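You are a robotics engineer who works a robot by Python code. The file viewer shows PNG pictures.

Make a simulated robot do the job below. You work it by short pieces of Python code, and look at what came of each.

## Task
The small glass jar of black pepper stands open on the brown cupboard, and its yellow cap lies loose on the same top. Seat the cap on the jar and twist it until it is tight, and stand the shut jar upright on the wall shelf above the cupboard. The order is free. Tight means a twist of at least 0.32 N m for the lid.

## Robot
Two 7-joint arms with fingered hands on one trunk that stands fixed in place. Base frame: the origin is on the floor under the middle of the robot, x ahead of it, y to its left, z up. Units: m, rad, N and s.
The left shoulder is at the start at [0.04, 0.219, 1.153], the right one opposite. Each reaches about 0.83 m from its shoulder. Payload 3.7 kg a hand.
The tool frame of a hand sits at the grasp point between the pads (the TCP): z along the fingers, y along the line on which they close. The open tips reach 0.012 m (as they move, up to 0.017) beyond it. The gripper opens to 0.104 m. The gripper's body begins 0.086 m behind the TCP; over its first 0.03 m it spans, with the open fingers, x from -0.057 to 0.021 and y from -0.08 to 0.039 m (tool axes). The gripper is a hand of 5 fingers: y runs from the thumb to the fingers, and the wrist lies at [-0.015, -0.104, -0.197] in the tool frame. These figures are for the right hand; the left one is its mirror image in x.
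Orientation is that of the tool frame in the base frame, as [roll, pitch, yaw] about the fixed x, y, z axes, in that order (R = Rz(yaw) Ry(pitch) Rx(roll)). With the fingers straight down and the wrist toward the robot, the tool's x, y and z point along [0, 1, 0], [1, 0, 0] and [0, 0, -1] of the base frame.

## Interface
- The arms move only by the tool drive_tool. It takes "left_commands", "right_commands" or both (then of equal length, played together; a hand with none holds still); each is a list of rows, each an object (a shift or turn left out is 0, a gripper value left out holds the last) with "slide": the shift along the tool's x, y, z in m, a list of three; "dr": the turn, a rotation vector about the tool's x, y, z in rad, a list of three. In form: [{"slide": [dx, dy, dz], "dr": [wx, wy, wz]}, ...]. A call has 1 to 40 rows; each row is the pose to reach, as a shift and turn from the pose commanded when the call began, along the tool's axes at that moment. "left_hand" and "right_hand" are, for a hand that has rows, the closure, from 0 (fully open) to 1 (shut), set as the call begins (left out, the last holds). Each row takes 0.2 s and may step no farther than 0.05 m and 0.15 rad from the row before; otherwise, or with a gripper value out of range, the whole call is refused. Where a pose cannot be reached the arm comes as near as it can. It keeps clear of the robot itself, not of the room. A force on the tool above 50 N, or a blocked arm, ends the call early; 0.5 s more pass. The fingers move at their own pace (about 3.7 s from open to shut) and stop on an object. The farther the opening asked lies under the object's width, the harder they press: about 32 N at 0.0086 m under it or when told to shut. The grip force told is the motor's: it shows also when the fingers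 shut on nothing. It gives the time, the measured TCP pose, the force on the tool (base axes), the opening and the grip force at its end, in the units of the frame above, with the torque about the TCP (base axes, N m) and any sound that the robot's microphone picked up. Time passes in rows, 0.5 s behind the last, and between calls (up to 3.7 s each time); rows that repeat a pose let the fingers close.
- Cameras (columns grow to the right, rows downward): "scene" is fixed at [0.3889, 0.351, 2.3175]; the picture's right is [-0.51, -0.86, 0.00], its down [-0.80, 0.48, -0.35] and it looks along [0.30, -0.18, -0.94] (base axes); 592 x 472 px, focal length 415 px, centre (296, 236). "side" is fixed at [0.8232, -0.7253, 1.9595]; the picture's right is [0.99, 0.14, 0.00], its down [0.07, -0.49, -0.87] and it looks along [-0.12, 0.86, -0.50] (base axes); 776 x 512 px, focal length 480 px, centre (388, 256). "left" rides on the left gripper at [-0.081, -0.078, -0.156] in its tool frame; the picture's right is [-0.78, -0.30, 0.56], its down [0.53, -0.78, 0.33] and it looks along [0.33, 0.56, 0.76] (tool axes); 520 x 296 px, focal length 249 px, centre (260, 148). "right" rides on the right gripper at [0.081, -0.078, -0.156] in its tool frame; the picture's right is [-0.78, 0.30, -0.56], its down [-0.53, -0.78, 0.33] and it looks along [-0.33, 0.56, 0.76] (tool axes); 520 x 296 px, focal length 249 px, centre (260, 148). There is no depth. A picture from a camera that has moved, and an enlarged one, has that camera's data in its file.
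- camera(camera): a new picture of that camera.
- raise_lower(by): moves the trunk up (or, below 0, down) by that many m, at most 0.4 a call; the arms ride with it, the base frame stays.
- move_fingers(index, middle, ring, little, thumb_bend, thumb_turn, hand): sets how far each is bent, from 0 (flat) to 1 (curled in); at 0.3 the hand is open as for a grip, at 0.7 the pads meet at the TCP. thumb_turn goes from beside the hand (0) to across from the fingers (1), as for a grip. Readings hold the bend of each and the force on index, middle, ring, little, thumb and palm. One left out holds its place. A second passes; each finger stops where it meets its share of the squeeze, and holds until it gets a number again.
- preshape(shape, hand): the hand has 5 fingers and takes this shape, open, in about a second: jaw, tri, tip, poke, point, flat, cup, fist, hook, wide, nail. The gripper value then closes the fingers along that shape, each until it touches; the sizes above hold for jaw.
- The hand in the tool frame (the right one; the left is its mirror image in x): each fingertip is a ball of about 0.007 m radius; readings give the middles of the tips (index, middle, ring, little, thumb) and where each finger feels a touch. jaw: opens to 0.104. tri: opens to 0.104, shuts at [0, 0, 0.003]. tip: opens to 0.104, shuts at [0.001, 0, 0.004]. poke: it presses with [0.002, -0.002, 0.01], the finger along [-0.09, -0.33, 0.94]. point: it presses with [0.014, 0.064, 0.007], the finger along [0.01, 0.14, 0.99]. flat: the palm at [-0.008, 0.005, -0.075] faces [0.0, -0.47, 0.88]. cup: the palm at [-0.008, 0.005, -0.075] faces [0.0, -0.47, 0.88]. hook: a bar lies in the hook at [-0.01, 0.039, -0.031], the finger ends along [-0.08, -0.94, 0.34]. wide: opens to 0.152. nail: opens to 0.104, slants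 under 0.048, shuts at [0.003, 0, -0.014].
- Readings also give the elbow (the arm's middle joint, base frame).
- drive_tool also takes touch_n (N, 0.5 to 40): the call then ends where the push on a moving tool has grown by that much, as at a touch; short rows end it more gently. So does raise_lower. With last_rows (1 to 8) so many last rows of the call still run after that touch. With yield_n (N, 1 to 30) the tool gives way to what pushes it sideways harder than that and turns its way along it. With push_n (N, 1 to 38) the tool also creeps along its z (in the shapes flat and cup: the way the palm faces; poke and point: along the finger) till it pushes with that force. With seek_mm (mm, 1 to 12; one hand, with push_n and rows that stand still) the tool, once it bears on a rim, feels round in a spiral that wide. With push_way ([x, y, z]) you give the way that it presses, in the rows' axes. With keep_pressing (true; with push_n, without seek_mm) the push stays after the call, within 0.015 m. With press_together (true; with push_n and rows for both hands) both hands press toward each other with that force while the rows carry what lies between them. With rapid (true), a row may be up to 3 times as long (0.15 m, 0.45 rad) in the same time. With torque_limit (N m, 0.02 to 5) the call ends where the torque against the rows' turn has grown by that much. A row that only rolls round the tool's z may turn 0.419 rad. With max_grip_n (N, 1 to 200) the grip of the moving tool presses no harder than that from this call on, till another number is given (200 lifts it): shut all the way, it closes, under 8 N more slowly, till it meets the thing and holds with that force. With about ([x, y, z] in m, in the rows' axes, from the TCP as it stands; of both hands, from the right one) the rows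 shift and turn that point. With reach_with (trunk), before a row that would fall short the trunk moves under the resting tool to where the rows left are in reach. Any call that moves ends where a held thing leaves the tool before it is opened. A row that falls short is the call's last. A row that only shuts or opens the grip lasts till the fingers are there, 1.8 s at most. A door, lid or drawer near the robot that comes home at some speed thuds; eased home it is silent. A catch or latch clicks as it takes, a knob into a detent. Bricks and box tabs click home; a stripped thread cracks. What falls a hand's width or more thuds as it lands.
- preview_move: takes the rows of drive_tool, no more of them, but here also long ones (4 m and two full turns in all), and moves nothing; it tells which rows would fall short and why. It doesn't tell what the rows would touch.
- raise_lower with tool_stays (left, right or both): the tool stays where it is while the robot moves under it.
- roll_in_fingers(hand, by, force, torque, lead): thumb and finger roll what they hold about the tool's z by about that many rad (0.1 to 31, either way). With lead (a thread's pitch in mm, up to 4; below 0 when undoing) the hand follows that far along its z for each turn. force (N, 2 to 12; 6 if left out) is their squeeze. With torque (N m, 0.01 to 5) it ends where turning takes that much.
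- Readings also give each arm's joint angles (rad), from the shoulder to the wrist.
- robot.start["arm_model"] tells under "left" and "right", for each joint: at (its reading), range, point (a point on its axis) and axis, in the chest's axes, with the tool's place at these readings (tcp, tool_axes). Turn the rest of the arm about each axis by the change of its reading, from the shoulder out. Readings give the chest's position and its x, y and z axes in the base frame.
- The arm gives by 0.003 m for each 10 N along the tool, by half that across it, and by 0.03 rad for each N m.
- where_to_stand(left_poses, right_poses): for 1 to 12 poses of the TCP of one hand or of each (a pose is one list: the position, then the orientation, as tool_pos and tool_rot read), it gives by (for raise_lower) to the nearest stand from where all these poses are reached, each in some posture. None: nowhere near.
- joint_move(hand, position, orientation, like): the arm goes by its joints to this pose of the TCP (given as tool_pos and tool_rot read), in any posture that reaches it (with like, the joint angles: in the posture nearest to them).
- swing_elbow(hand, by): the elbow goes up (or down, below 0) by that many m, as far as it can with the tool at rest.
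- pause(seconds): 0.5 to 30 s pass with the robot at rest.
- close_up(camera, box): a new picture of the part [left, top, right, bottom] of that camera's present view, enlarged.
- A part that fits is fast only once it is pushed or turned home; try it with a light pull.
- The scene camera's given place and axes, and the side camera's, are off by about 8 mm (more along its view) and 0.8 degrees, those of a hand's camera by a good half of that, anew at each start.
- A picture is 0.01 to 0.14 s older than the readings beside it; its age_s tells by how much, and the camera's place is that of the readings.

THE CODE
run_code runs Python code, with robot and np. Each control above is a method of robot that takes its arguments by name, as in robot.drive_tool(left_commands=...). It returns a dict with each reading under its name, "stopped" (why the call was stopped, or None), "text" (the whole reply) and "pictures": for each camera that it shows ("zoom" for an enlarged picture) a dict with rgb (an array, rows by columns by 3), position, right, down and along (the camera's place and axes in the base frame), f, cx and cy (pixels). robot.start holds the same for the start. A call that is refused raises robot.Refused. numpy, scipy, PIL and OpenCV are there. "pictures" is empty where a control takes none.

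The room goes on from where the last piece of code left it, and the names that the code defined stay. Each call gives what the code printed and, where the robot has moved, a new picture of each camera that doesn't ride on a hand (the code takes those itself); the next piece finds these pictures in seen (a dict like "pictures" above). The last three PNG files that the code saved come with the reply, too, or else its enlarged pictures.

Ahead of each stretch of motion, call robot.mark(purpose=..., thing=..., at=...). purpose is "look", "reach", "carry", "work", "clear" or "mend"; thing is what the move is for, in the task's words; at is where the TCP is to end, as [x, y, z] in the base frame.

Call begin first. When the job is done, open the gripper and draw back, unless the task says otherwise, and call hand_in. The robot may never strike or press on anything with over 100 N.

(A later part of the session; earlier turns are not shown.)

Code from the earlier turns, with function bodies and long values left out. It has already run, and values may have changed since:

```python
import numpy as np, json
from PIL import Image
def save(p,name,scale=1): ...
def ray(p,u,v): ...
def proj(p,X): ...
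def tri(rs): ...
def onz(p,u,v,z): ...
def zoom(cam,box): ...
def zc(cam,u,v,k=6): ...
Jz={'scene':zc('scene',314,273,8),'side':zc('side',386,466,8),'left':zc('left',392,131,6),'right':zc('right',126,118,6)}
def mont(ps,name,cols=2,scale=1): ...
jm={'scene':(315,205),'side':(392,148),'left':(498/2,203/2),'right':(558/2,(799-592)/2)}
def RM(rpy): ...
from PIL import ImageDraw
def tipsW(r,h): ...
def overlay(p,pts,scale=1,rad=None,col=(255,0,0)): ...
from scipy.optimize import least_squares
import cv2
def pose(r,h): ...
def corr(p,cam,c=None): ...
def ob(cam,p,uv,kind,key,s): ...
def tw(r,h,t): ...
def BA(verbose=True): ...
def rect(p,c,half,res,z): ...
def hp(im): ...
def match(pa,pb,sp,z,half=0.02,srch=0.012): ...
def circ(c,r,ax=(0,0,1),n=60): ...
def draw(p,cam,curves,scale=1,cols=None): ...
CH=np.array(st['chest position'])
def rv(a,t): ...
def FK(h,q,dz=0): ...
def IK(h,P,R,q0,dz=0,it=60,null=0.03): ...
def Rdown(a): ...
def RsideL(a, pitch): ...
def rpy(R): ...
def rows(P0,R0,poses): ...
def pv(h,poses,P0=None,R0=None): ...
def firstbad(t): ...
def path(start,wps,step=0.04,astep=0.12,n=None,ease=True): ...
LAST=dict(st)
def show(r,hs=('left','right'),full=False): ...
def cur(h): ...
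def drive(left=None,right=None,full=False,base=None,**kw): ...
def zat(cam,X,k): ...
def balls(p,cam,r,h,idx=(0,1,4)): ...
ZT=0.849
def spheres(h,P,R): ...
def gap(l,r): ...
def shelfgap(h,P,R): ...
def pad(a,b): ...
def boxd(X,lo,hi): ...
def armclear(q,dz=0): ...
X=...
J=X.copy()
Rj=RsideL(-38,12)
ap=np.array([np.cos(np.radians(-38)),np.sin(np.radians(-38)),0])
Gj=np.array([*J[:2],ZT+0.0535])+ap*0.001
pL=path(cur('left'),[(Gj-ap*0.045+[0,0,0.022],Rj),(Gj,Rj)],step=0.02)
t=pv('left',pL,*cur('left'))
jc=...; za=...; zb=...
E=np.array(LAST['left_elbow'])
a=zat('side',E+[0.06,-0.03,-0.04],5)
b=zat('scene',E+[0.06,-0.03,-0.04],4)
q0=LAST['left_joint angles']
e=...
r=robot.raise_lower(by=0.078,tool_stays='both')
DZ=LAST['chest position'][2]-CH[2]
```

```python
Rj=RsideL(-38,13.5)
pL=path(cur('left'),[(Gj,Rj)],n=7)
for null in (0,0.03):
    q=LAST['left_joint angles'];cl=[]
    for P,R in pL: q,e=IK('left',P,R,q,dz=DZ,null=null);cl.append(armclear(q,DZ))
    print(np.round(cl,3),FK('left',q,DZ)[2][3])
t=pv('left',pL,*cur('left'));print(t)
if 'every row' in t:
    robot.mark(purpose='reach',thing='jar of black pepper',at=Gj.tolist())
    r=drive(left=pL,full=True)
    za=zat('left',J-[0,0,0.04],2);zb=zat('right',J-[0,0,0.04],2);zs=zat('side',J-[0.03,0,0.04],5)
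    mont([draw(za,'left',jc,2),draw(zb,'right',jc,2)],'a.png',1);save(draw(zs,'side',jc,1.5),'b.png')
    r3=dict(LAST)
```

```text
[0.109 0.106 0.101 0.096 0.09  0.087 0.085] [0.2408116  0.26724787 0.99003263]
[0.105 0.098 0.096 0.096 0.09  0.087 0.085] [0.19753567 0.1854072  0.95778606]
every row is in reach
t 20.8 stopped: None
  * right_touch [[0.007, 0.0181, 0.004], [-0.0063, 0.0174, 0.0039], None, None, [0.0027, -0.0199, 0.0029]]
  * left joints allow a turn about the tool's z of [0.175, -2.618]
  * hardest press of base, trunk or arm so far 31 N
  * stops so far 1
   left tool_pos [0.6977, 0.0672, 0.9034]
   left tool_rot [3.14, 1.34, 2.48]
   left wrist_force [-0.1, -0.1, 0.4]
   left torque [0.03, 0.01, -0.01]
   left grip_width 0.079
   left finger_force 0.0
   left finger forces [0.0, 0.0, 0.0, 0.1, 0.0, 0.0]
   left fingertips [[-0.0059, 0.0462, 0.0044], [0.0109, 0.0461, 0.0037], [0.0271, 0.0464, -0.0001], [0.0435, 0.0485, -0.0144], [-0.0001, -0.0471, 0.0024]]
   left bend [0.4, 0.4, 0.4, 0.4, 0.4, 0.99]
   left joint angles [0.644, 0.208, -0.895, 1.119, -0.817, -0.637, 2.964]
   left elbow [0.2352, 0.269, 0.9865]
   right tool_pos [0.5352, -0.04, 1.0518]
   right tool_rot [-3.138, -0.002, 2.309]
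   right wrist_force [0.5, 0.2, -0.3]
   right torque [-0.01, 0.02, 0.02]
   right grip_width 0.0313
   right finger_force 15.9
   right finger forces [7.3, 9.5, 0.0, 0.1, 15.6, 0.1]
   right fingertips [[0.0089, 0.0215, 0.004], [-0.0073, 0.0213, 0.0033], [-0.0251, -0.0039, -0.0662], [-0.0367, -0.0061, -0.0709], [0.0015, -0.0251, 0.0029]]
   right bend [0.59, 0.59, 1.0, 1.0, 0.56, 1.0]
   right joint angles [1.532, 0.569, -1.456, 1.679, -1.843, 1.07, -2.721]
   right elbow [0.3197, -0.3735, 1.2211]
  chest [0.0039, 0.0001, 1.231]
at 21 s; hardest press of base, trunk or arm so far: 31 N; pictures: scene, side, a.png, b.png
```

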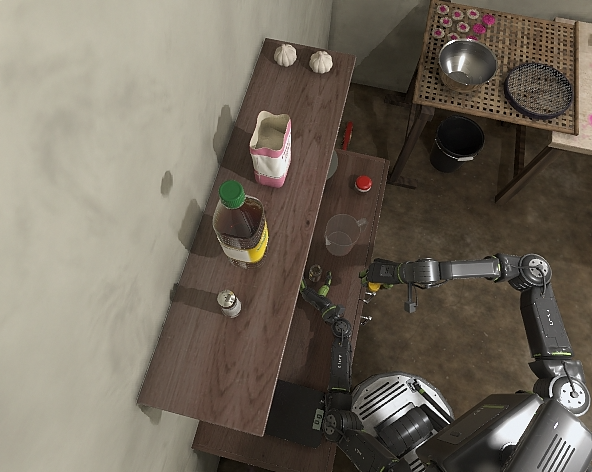

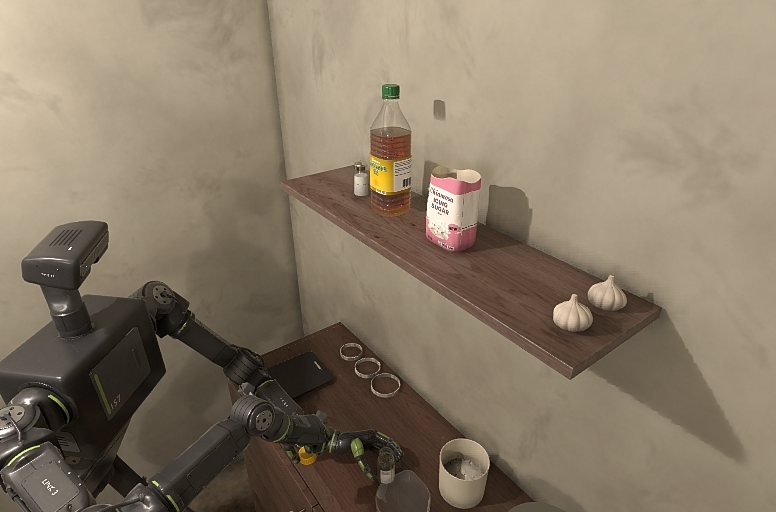

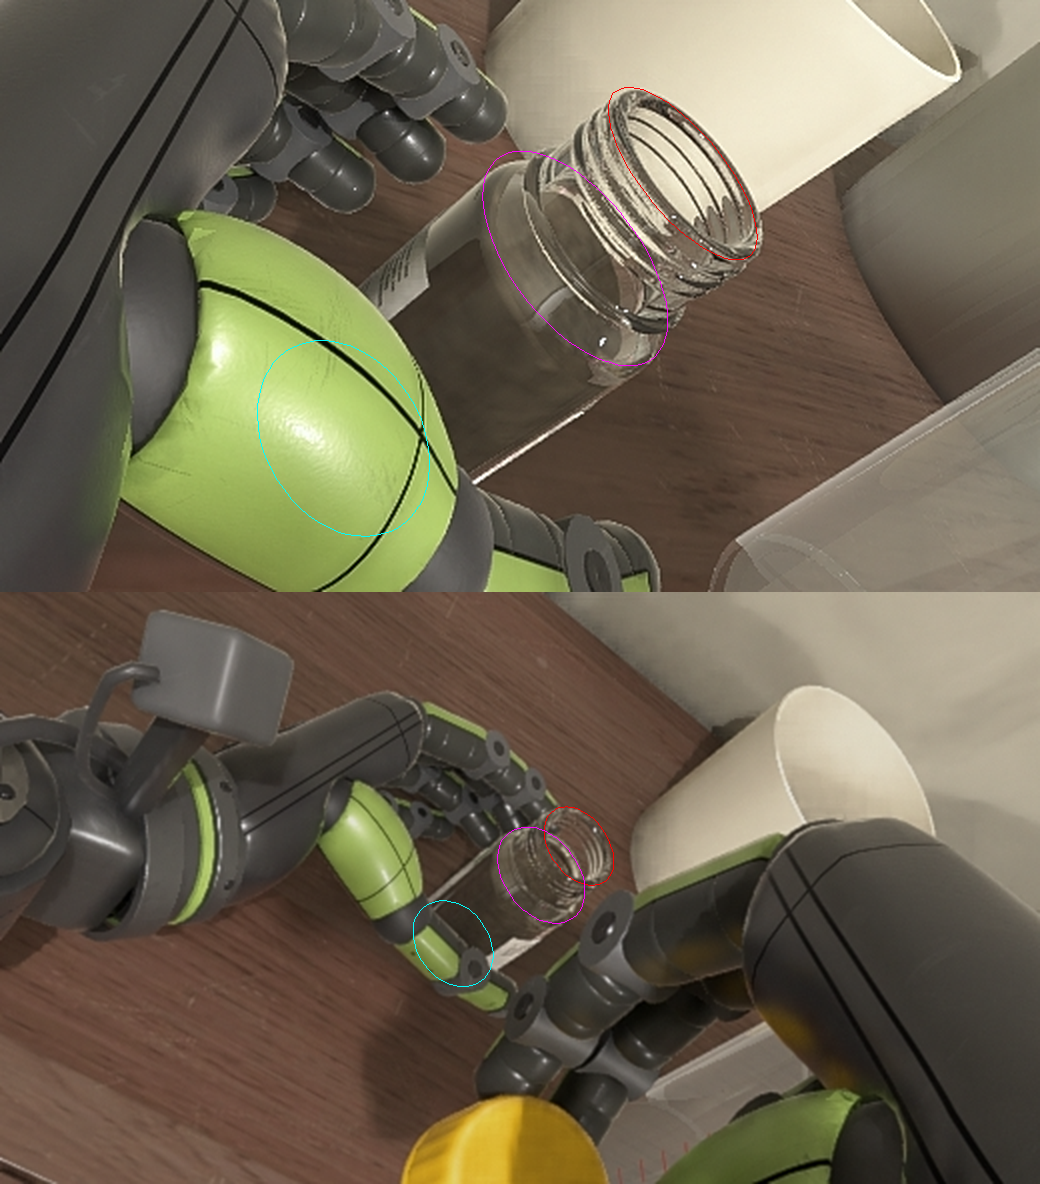

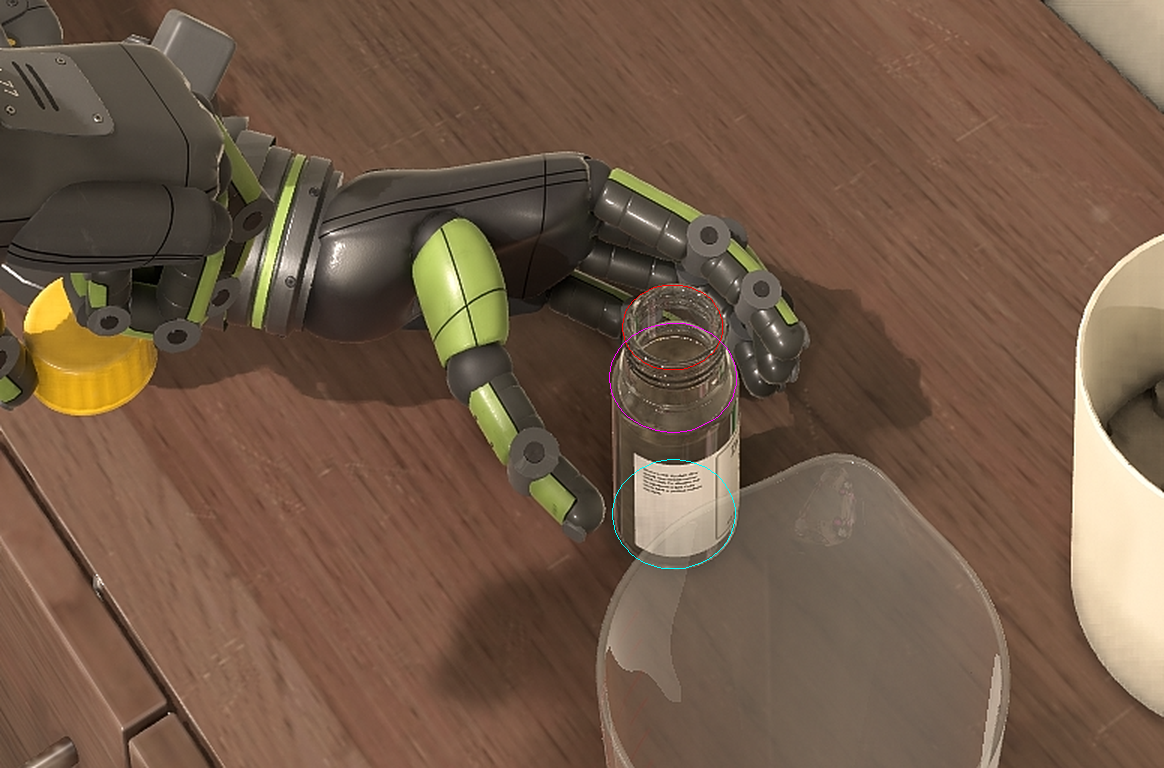

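```python
za0=za
r=drive(left=[cur('left')]*4,left_hand=1.0,max_grip_n=30,full=True)
za=zat('left',J-[0,0,0.04],2);zb=zat('right',J-[0,0,0.04],3);zs=zat('side',J-[0.01,0,0.04],8);zt=zat('scene',J-[0.01,0,0.04],8)
mont([draw(za,'left',jc,2),draw(zb,'right',jc,2)],'a.png',1);mont([draw(zs,'side',jc,1),draw(zt,'scene',jc,1)],'b.png')
r4=dict(LAST)
```

```text
t 23.8 stopped: None
  * left_mean force [0.17, 0.17, 0.05]
  * left_touch [[-0.0066, 0.0197, 0.0014], [0.0106, 0.0177, 0.0042], [0.027, 0.0168, 0.0007], None, [-0.0012, -0.0227, 0.0026]]
  * right_mean force [-0.12, 0.04, -0.28]
  * right_touch [[0.0068, 0.0187, 0.0042], [-0.0075, 0.0166, 0.0048], None, None, [0.0021, -0.0203, 0.0027]]
  * left joints allow a turn about the tool's z of [0.175, -2.618]
  * hardest press of base, trunk or arm so far 31 N
  * stops so far 1
   left tool_pos [0.6977, 0.0676, 0.9033]
   left tool_rot [3.14, 1.34, 2.48]
   left wrist_force [0.0, 0.7, 0.2]
   left torque [0.04, -0.04, -0.01]
   left grip_width 0.0288
   left finger_force 29.7
   left finger forces [15.8, 9.0, 4.2, 0.0, 28.9, 0.0]
   left fingertips [[-0.0064, 0.0215, 0.0051], [0.0119, 0.0229, 0.0036], [0.028, 0.0216, -0.0002], [0.0428, 0.0182, -0.0116], [-0.0016, -0.027, 0.0031]]
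   left bend [0.58, 0.58, 0.59, 0.64, 0.55, 1.0]
   left joint angles [0.644, 0.209, -0.897, 1.119, -0.817, -0.637, 2.962]
   left elbow [0.2352, 0.269, 0.9865]
   right tool_pos [0.5352, -0.0399, 1.0519]
   right tool_rot [-3.138, -0.002, 2.309]
   right wrist_force [0.9, 0.5, 0.2]
   right torque [0.02, 0.02, 0.02]
   right grip_width 0.0313
   right finger_force 16.6
   right finger forces [7.3, 9.5, 0.1, 0.0, 15.6, 0.1]
   right fingertips [[0.0089, 0.0215, 0.004], [-0.0073, 0.0213, 0.0033], [-0.0251, -0.0039, -0.0662], [-0.0367, -0.0061, -0.0709], [0.0015, -0.0251, 0.0029]]
   right bend [0.59, 0.59, 1.0, 1.0, 0.56, 1.0]
   right joint angles [1.532, 0.569, -1.456, 1.679, -1.843, 1.07, -2.721]
   right elbow [0.3197, -0.3735, 1.2211]
  chest [0.0039, 0.0002, 1.231]
at 24 s; hardest press of base, trunk or arm so far: 31 N; pictures: scene, side, a.png, b.png
```

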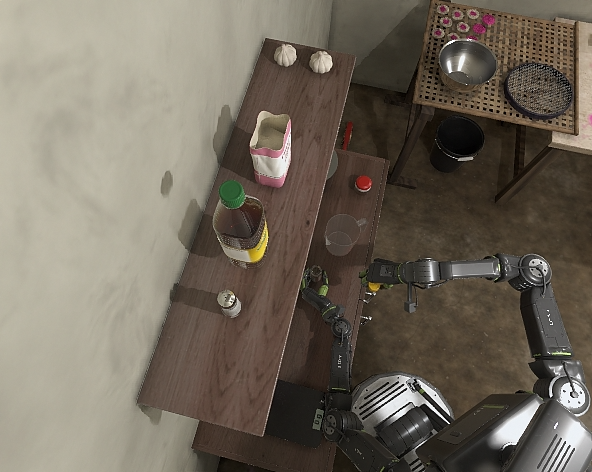

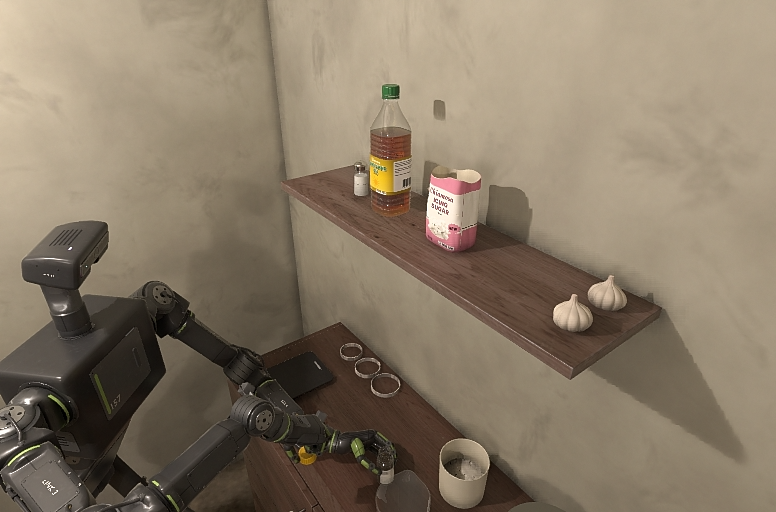

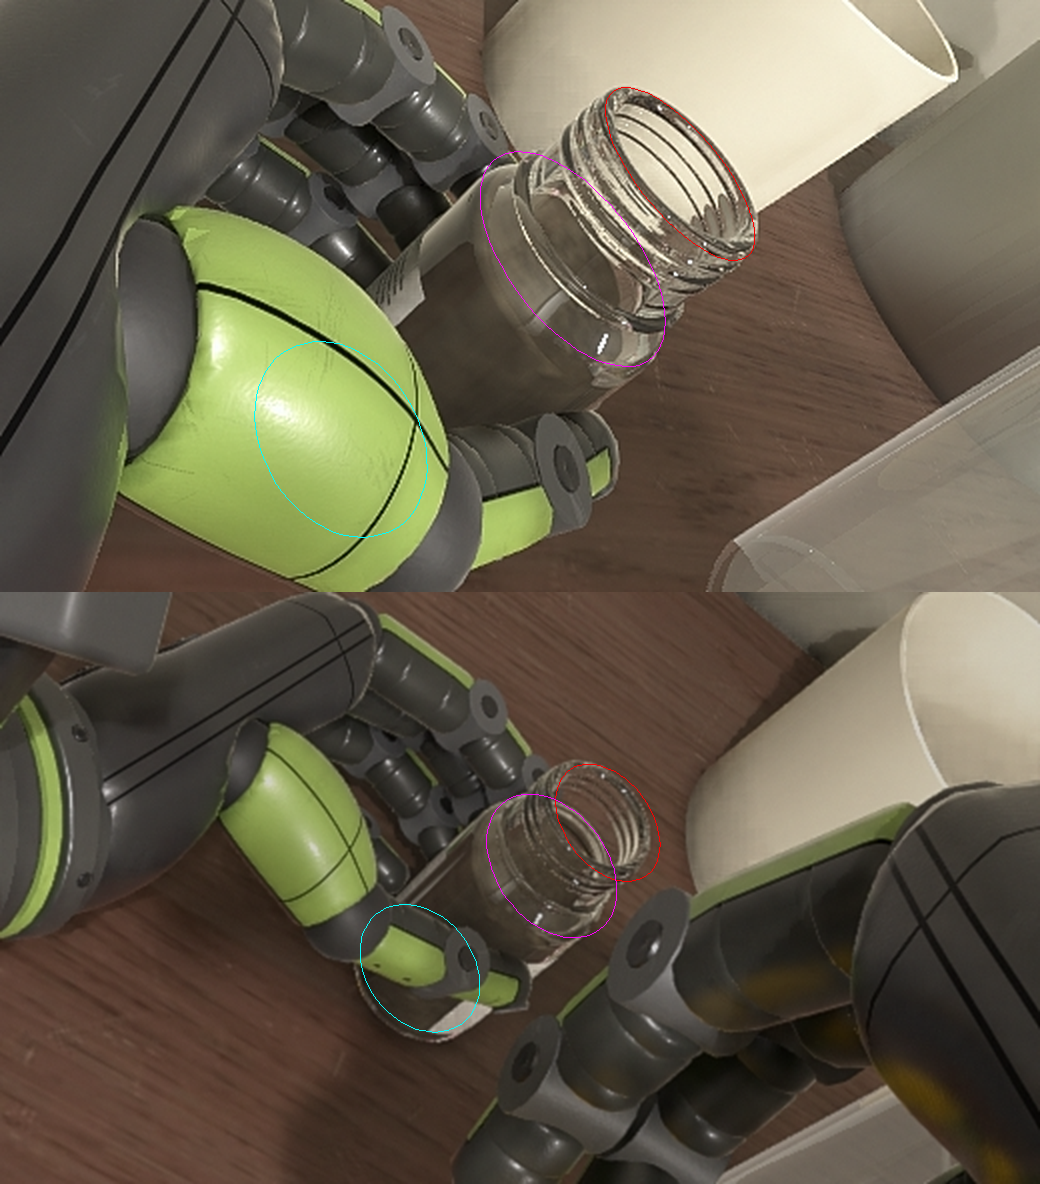

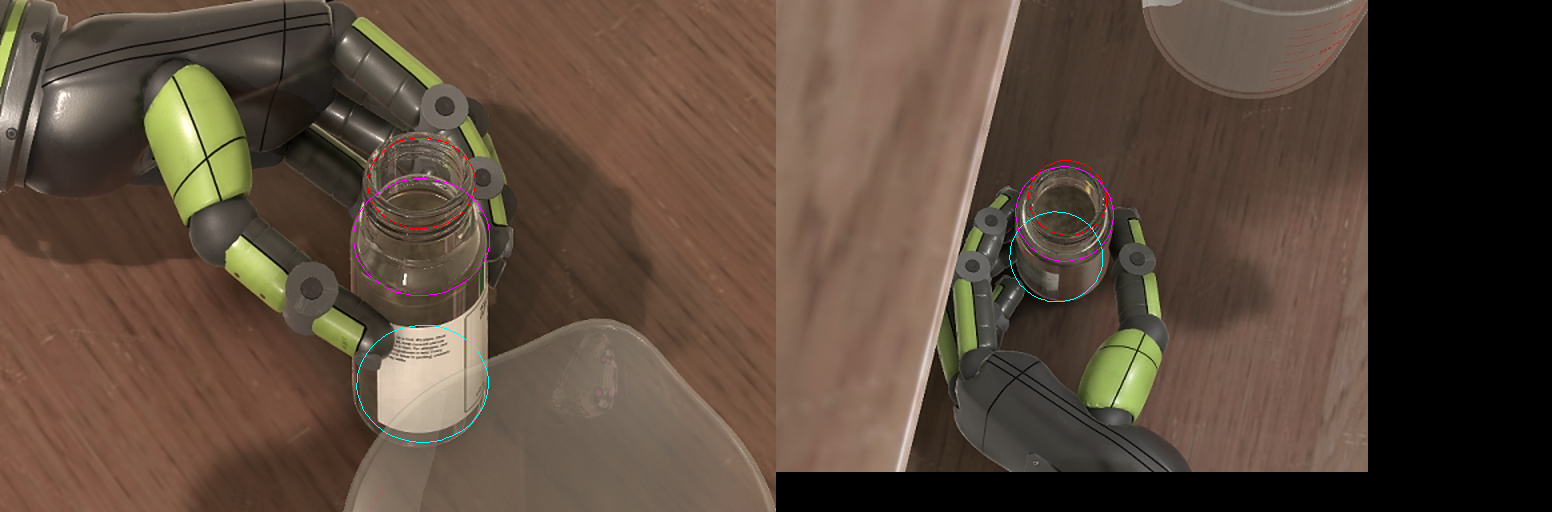

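```python
for ws in [(0.53,0.04),(0.55,0.01),(0.51,0.05)]:
  for zm in (1.02,1.06):
    w=np.array([*ws,zm])
    a=list(range(40,101,5));b=firstbad(pv('right',[(w,Rdown(x)) for x in a],*cur('right')));hi=a[b-2] if b else a[-1]
    a=list(range(40,-181,-10));t=pv('right',[(w,Rdown(x)) for x in a],*cur('right'));b=firstbad(t);lo=a[b-2] if b else a[-1]
    print(w,hi,lo,t[t.find('('):][:50])
    for hd in (-55,-38,-25):
        tg=(w-[0,0,0.045],RsideL(hd,13.5))
        p_=path(cur('left'),[(cur('left')[0]+[-0.005,0,0.04],Rj),tg],step=0.03)
        o=[]
        for null in (0,0.01):
            q=LAST['left_joint angles'];cl=[]
            for P,R in p_: q,e=IK('left',P,R,q,dz=DZ,null=null);cl.append(armclear(q,DZ))
            o+=[round(min(cl),3),round(cl[-1],3),FK('left',q,DZ)[2][3].round(2)]
        print('    ',hd,*o,q.round(2))
```

```text
[0.53 0.04 1.02] 60 -90 (row 15: joint 2, 6 at its end (1 is at the should
     -55 0.097 0.124 [0.17 0.38 0.99] 0.097 0.105 [0.13 0.34 0.95] [ 0.26  0.45 -0.72  1.94 -0.39 -0.67  2.32]
     -38 0.097 0.105 [0.16 0.33 0.96] 0.097 0.107 [0.11 0.27 0.93] [ 0.17  0.22 -0.71  1.93 -0.75 -0.94  2.4 ]
     -25 0.097 0.101 [0.16 0.27 0.94] 0.097 0.13 [0.11 0.23 0.92] [ 0.17  0.06 -0.74  1.85 -0.99 -1.14  2.49]
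[0.53 0.04 1.06] 60 -90 (row 15: joint 2, 6 at its end (1 is at the should
     -55 0.096 0.136 [0.18 0.39 1.01] 0.096 0.105 [0.15 0.35 0.96] [ 0.32  0.46 -0.71  2.04 -0.27 -0.78  2.24]
     -38 0.096 0.107 [0.18 0.33 0.97] 0.096 0.102 [0.13 0.27 0.93] [ 0.23  0.22 -0.71  2.03 -0.65 -1.04  2.3 ]
     -25 0.096 0.106 [0.18 0.27 0.95] 0.096 0.125 [0.13 0.22 0.93] [ 0.22  0.05 -0.75  1.94 -0.92 -1.22  2.38]
[0.55 0.01 1.02] 55 -100 (row 16: joint 2, 6 at its end (1 is at the should
     -55 0.097 0.118 [0.19 0.35 0.99] 0.097 0.102 [0.15 0.32 0.95] [ 0.32  0.35 -0.75  1.85 -0.41 -0.68  2.31]
     -38 0.097 0.108 [0.18 0.29 0.96] 0.097 0.112 [0.13 0.25 0.93] [ 0.24  0.13 -0.73  1.82 -0.78 -0.94  2.41]
     -25 0.097 0.108 [0.18 0.24 0.95] 0.097 0.136 [0.13 0.2  0.93] [ 0.24 -0.02 -0.77  1.72 -1.02 -1.14  2.52]
[0.55 0.01 1.06] 55 -100 (row 16: joint 2, 6 at its end (1 is at the should
     -55 0.095 0.13 [0.21 0.36 1.  ] 0.095 0.105 [0.17 0.32 0.96] [ 0.38  0.36 -0.75  1.94 -0.3  -0.79  2.23]
     -38 0.095 0.11 [0.2  0.3  0.97] 0.095 0.108 [0.15 0.25 0.93] [ 0.3   0.13 -0.74  1.91 -0.69 -1.04  2.31]
     -25 0.095 0.113 [0.2  0.24 0.96] 0.095 0.132 [0.15 0.2  0.93] [ 0.29 -0.02 -0.77  1.81 -0.95 -1.22  2.41]
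[0.51 0.05 1.02] 60 -90 (row 15: joint 2, 6 at its end (1 is at the should
     -55 0.097 0.127 [0.15 0.4  0.99] 0.097 0.104 [0.11 0.35 0.95] [ 0.18  0.48 -0.69  2.02 -0.39 -0.67  2.3 ]
     -38 0.097 0.105 [0.15 0.34 0.96] 0.097 0.113 [0.09 0.28 0.92] [ 0.1   0.24 -0.68  2.01 -0.76 -0.93  2.38]
     -25 0.097 0.099 [0.15 0.29 0.94] 0.097 0.137 [0.09 0.23 0.92] [ 0.1   0.08 -0.73  1.93 -1.01 -1.13  2.47]
[0.51 0.05 1.06] 60 -90 (row 15: joint 2, 6 at its end (1 is at the should
     -55 0.097 0.139 [0.17 0.4  1.01] 0.097 0.11 [0.13 0.36 0.96] [ 0.26  0.51 -0.7   2.11 -0.29 -0.79  2.26]
     -38 0.097 0.106 [0.16 0.34 0.97] 0.097 0.103 [0.11 0.29 0.93] [ 0.18  0.25 -0.71  2.1  -0.66 -1.06  2.3 ]
     -25 0.097 0.102 [0.17 0.29 0.95] 0.097 0.126 [0.11 0.23 0.92] [ 0.17  0.09 -0.75  2.02 -0.94 -1.24  2.37]
at 24 s; hardest press of base, trunk or arm so far: 31 N; pictures: scene, side
```

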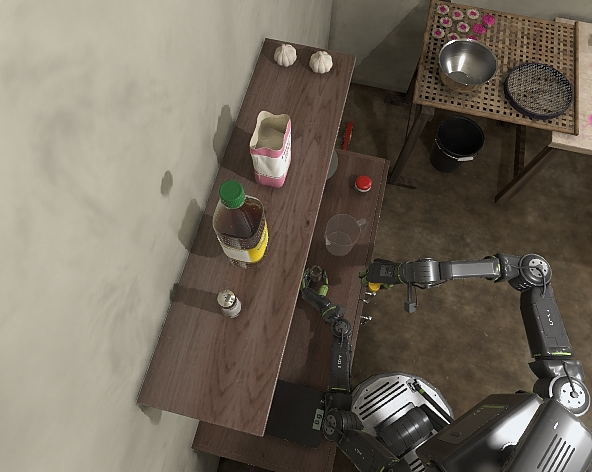

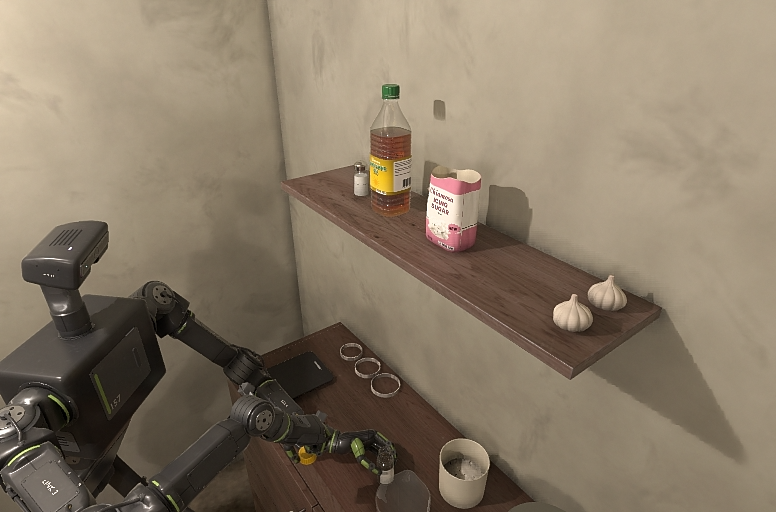

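```python
WS=np.array([0.55,0.015,1.02])
Pl,Rl=cur('left');mouthT=Rl.T@(J+[-0.0015,0.001,0]-Pl);print(mouthT)
Rw=RsideL(-48,14.5)
pL=path(cur('left'),[(cur('left')[0]+[-0.008,0,0.035],Rj),(WS-Rw@mouthT,Rw)],step=0.02)
pR=path(cur('right'),[(WS+[0,0,0.028],Rdown(50))],n=7)
pR=[cur('right')]*(len(pL)-6)+pR
pL,pR=pad(pL,pR)
print(len(pL),np.round([gap(a,b) for a,b in zip(pL,pR)],3))
t=robot.preview_move(left_commands=rows(*cur('left'),pL),right_commands=rows(*cur('right'),pR))['text'];print(t)
def views(X,k=(2.4,2.4,10,10)):
    return {c:zat(c,X,kk) for c,kk in zip(('left','right','side','scene'),k)}
if 'every row' in t:
    robot.mark(purpose='carry',thing='jar of black pepper and its yellow cap, brought together',at=(WS-Rw@mouthT).tolist())
    r=drive(left=pL,right=pR,full=True)
    V=views(WS-[0,0,0.005]);r5=dict(LAST)
    mont([V['left'],V['right']],'a.png',1,2);mont([V['side'],V['scene']],'b.png')
```

```text
[-0.04289902 -0.00116558 -0.0130253 ]
13 [0.053 0.053 0.056 0.063 0.067 0.064 0.052 0.042 0.039 0.038 0.033 0.032
 0.031]
every row is in reach
left fingertips at the last pose, as now bent (base frame): [[0.571, 0.025, 0.98], [0.569, 0.029, 0.964], [0.563, 0.034, 0.948], [0.55, 0.043, 0.937], [0.534, -0.006, 0.976]]
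right fingertips at the last pose, as now bent (base frame): [[0.558, 0.038, 1.043], [0.57, 0.026, 1.043], [0.567, -0.004, 1.113], [0.575, -0.013, 1.118], [0.534, -0.003, 1.044]]
t 27.5 stopped: None
  * left_touch [[-0.0048, 0.0185, 0.002], [0.0107, 0.0189, 0.0046], [0.0279, 0.0174, 0.0003], None, [0.0006, -0.0231, 0.003]]
  * right_touch [[0.007, 0.0182, 0.0041], [-0.0084, 0.0179, 0.0041], None, None, [0.002, -0.0199, 0.0031]]
  * left joints allow a turn about the tool's z of [4.363, -2.269]
  * right joints allow a turn about the tool's z of [2.443, 0.0]
  * hardest press of base, trunk or arm so far 31 N
  * stops so far 1
   left tool_pos [0.5526, 0.0146, 0.9743]
   left tool_rot [-3.136, 1.315, 2.311]
   left wrist_force [-0.4, 0.1, -1.6]
   left torque [0.01, 0.0, 0.01]
   left grip_width 0.0278
   left finger_force 29.5
   left finger forces [14.9, 10.2, 4.6, 0.0, 30.5, 0.0]
   left fingertips [[-0.0064, 0.0215, 0.0051], [0.0119, 0.0229, 0.0036], [0.0274, 0.0236, 0.0001], [0.0428, 0.0182, -0.0116], [0.0014, -0.0275, 0.0032]]
   left bend [0.59, 0.58, 0.58, 0.64, 0.55, 1.0]
   left joint angles [0.398, 0.372, -0.89, 1.871, -0.541, -0.899, 2.496]
   left elbow [0.1681, 0.3183, 0.9568]
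   right tool_pos [0.5514, 0.0159, 1.046]
   right tool_rot [3.136, 0.006, 2.441]
   right wrist_force [-0.3, -0.3, -0.3]
   right torque [0.03, 0.05, 0.01]
   right grip_width 0.0316
   right finger_force 16.7
   right finger forces [6.9, 7.6, 0.0, 0.0, 14.4, 0.0]
   right fingertips [[0.0089, 0.0215, 0.004], [-0.0096, 0.0219, 0.0045], [-0.0251, -0.0039, -0.0662], [-0.0367, -0.0061, -0.0709], [0.0015, -0.0251, 0.0029]]
   right bend [0.59, 0.59, 1.0, 1.0, 0.56, 1.0]
   right joint angles [1.52, 0.401, -1.452, 1.503, -1.789, 1.033, -2.882]
   right elbow [0.3395, -0.3266, 1.2179]
  chest [0.0036, 0.0006, 1.2316]
at 27 s; hardest press of base, trunk or arm so far: 31 N; pictures: scene, side, a.png, b.png
```

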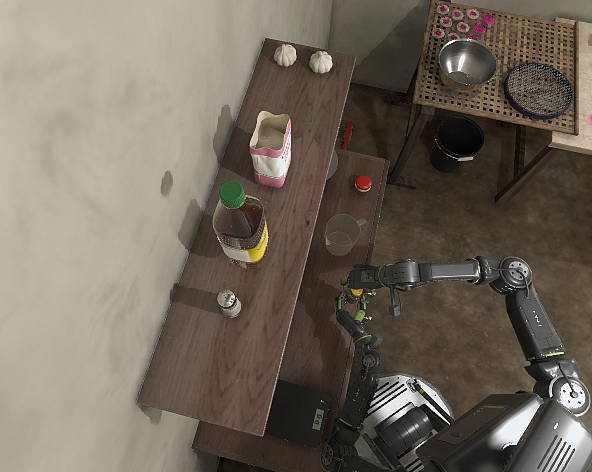

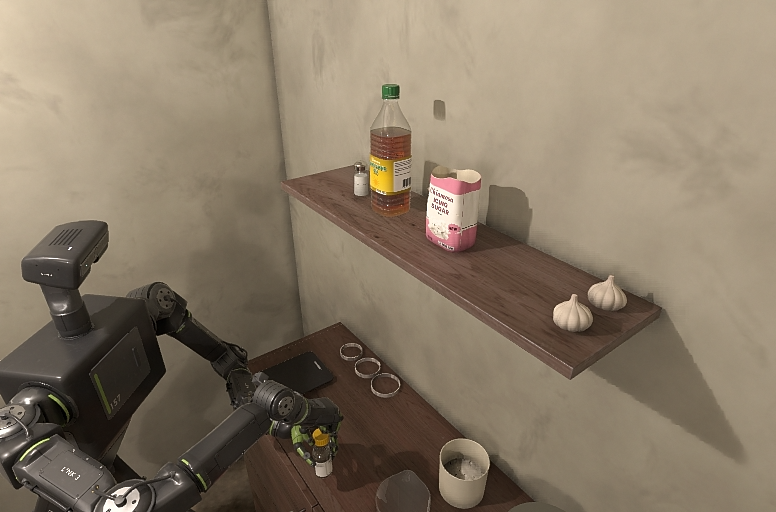

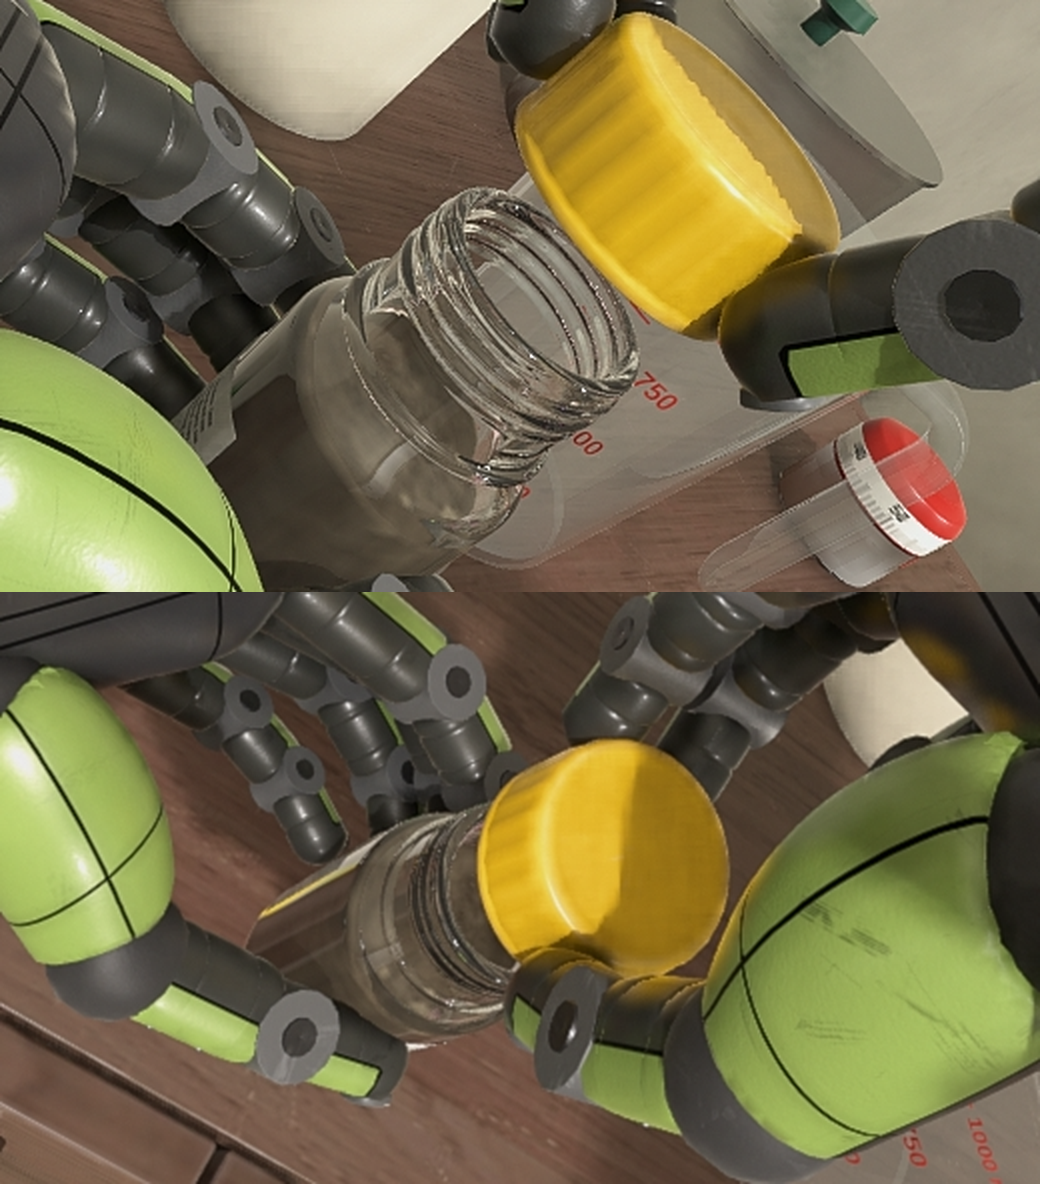

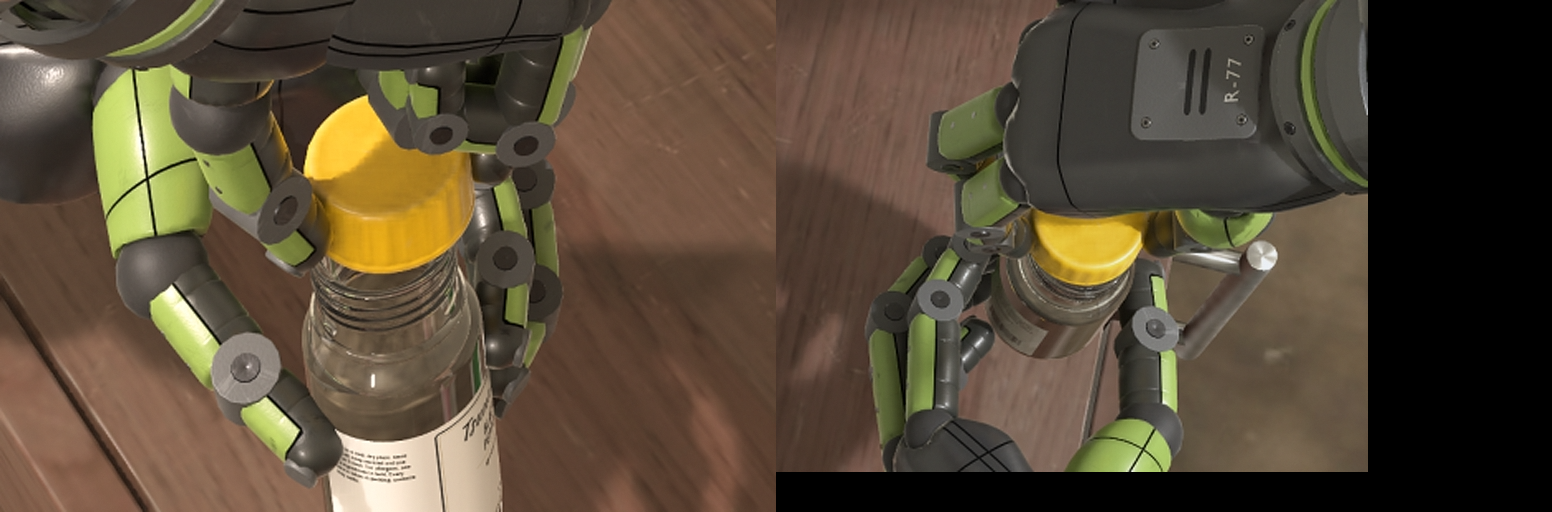

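```python
def virt(p,cam,X,half=0.06,n=700):
    q=corr(p,cam);a=np.array(X)-q['position'];D=np.linalg.norm(a);a/=D
    r_=np.cross(a,[0,0,1.]);r_/=np.linalg.norm(r_);d_=np.cross(a,r_);f=n/2*D/half
    g=(np.arange(n)+0.5-n/2)/f;U,Vv=np.meshgrid(g,g);d=a+U[...,None]*r_+Vv[...,None]*d_
    zz=d@q['along'];u=q['cx']+q['f']*(d@q['right'])/zz-0.5;v=q['cy']+q['f']*(d@q['down'])/zz-0.5
    return {'rgb':cv2.remap(np.asarray(p['rgb']).astype(np.uint8),u.astype(np.float32),v.astype(np.float32),cv2.INTER_CUBIC),'position':q['position'],'right':r_,'down':d_,'along':a,'f':f,'cx':n/2,'cy':n/2}
def drawv(q,curves,cols=None):
    im=Image.fromarray(q['rgb']);d=ImageDraw.Draw(im)
    for i,c in enumerate(curves): d.line([tuple(proj(q,X)) for X in c],fill=(cols or [(255,0,0),(0,255,255),(255,0,255),(0,255,0)]*9)[i])
    return {'rgb':np.array(im)}
def projN(q,X):
    d=X-q['position'];z=d@q['along'];return np.stack([q['cx']+q['f']*(d@q['right'])/z,q['cy']+q['f']*(d@q['down'])/z],1)
def ymask(rgb):
    h=cv2.cvtColor(rgb,cv2.COLOR_RGB2HSV);m=((h[...,0]>17)&(h[...,0]<32)&(h[...,1]>125)&(h[...,2]>120)).astype(np.uint8)
    m=cv2.morphologyEx(m,cv2.MORPH_OPEN,np.ones((5,5)));cs,_=cv2.findContours(m,cv2.RETR_EXTERNAL,cv2.CHAIN_APPROX_NONE)
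    return max(cs,key=cv2.contourArea)[:,0,:].astype(float)+0.5
from scipy.spatial import ConvexHull
def sd(q,pts3,uv):
    H=ConvexHull(projN(q,pts3));return (uv@H.equations[:,:2].T+H.equations[:,2]).max(1)
def axof(a,b): v=np.array([a,b,1.]);return v/np.linalg.norm(v)
def capmodel(x,rad=0.0195,h=0.018):
    ax=axof(*x[3:5]);c=x[:3]
    return [circ(c,rad,ax),circ(c+ax*(h-0.0015),rad-0.0002,ax),circ(c+ax*h,rad-0.0018,ax)]
def fitcap(Q,x0,free=False):
    cs={k:ymask(q['rgb'])[::4] for k,q in Q.items()};ks=list(Q)
    def f(x):
        M=np.vstack(capmodel(x,x[5],x[6]));r=[]
        for i,k in enumerate(ks): r.append(sd(Q[k],M,cs[k]-x[7+2*i:9+2*i]*1000))
        r.append(x[7:]*1000/6*1.0);r.append([(x[5]-0.0195)/(0.001 if free else 0.00002),(x[6]-0.018)/(0.002 if free else 0.00004)])
        return np.concatenate(r)
    x=np.r_[x0,0.0195,0.018,np.zeros(2*len(ks))]
    for fs in (8,3,1.2): x=least_squares(f,x,loss='cauchy',f_scale=fs,x_scale=np.r_[[0.001]*3,0.03,0.03,[0.001]*(len(x)-5)]).x
    return x,cs
V['side']=zat('side',WS-[0,0,0.03],8)
VL2=zat('left',WS-[0,0,0.03],1.8)
Q={k:virt(V[k],k,WS-[0,0,0.02]) for k in V}
x,cs=fitcap({k:Q[k] for k in('left','right','side')},np.r_[cur('right')[0]-[0,0,0.0125],0,0],True)
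print(x[:3].round(4),np.degrees(x[3:5]).round(1),x[5:7].round(4),(x[7:]*1000).round(1));xc=x
def jarmodel(x):
    ax=axof(*x[3:5]);c=x[:3]
    return [circ(c-ax*0.0005,0.0168,ax),circ(c-ax*0.030,0.0216,ax),circ(c-ax*0.096,0.0213,ax)]
Pl,Rl=cur('left');xj=np.r_[Pl+Rl@mouthT,0,0]
mont([drawv(Q[k],capmodel(x,x[5],x[6])[::2]+jarmodel(xj)) for k in Q],'a.png');mont([Q[k] for k in Q],'b.png');print(xj)
```

```text
[ 0.5613 -0.0115  1.0388] [-3.6  2.6] [0.0183 0.0199] [-140.9   71.8 -186.4   77.5    3.8 -100.8]
[0.55061061 0.01515767 1.01910039 0.         0.        ]
at 27 s; hardest press of base, trunk or arm so far: 31 N; pictures: a.png, b.png
```

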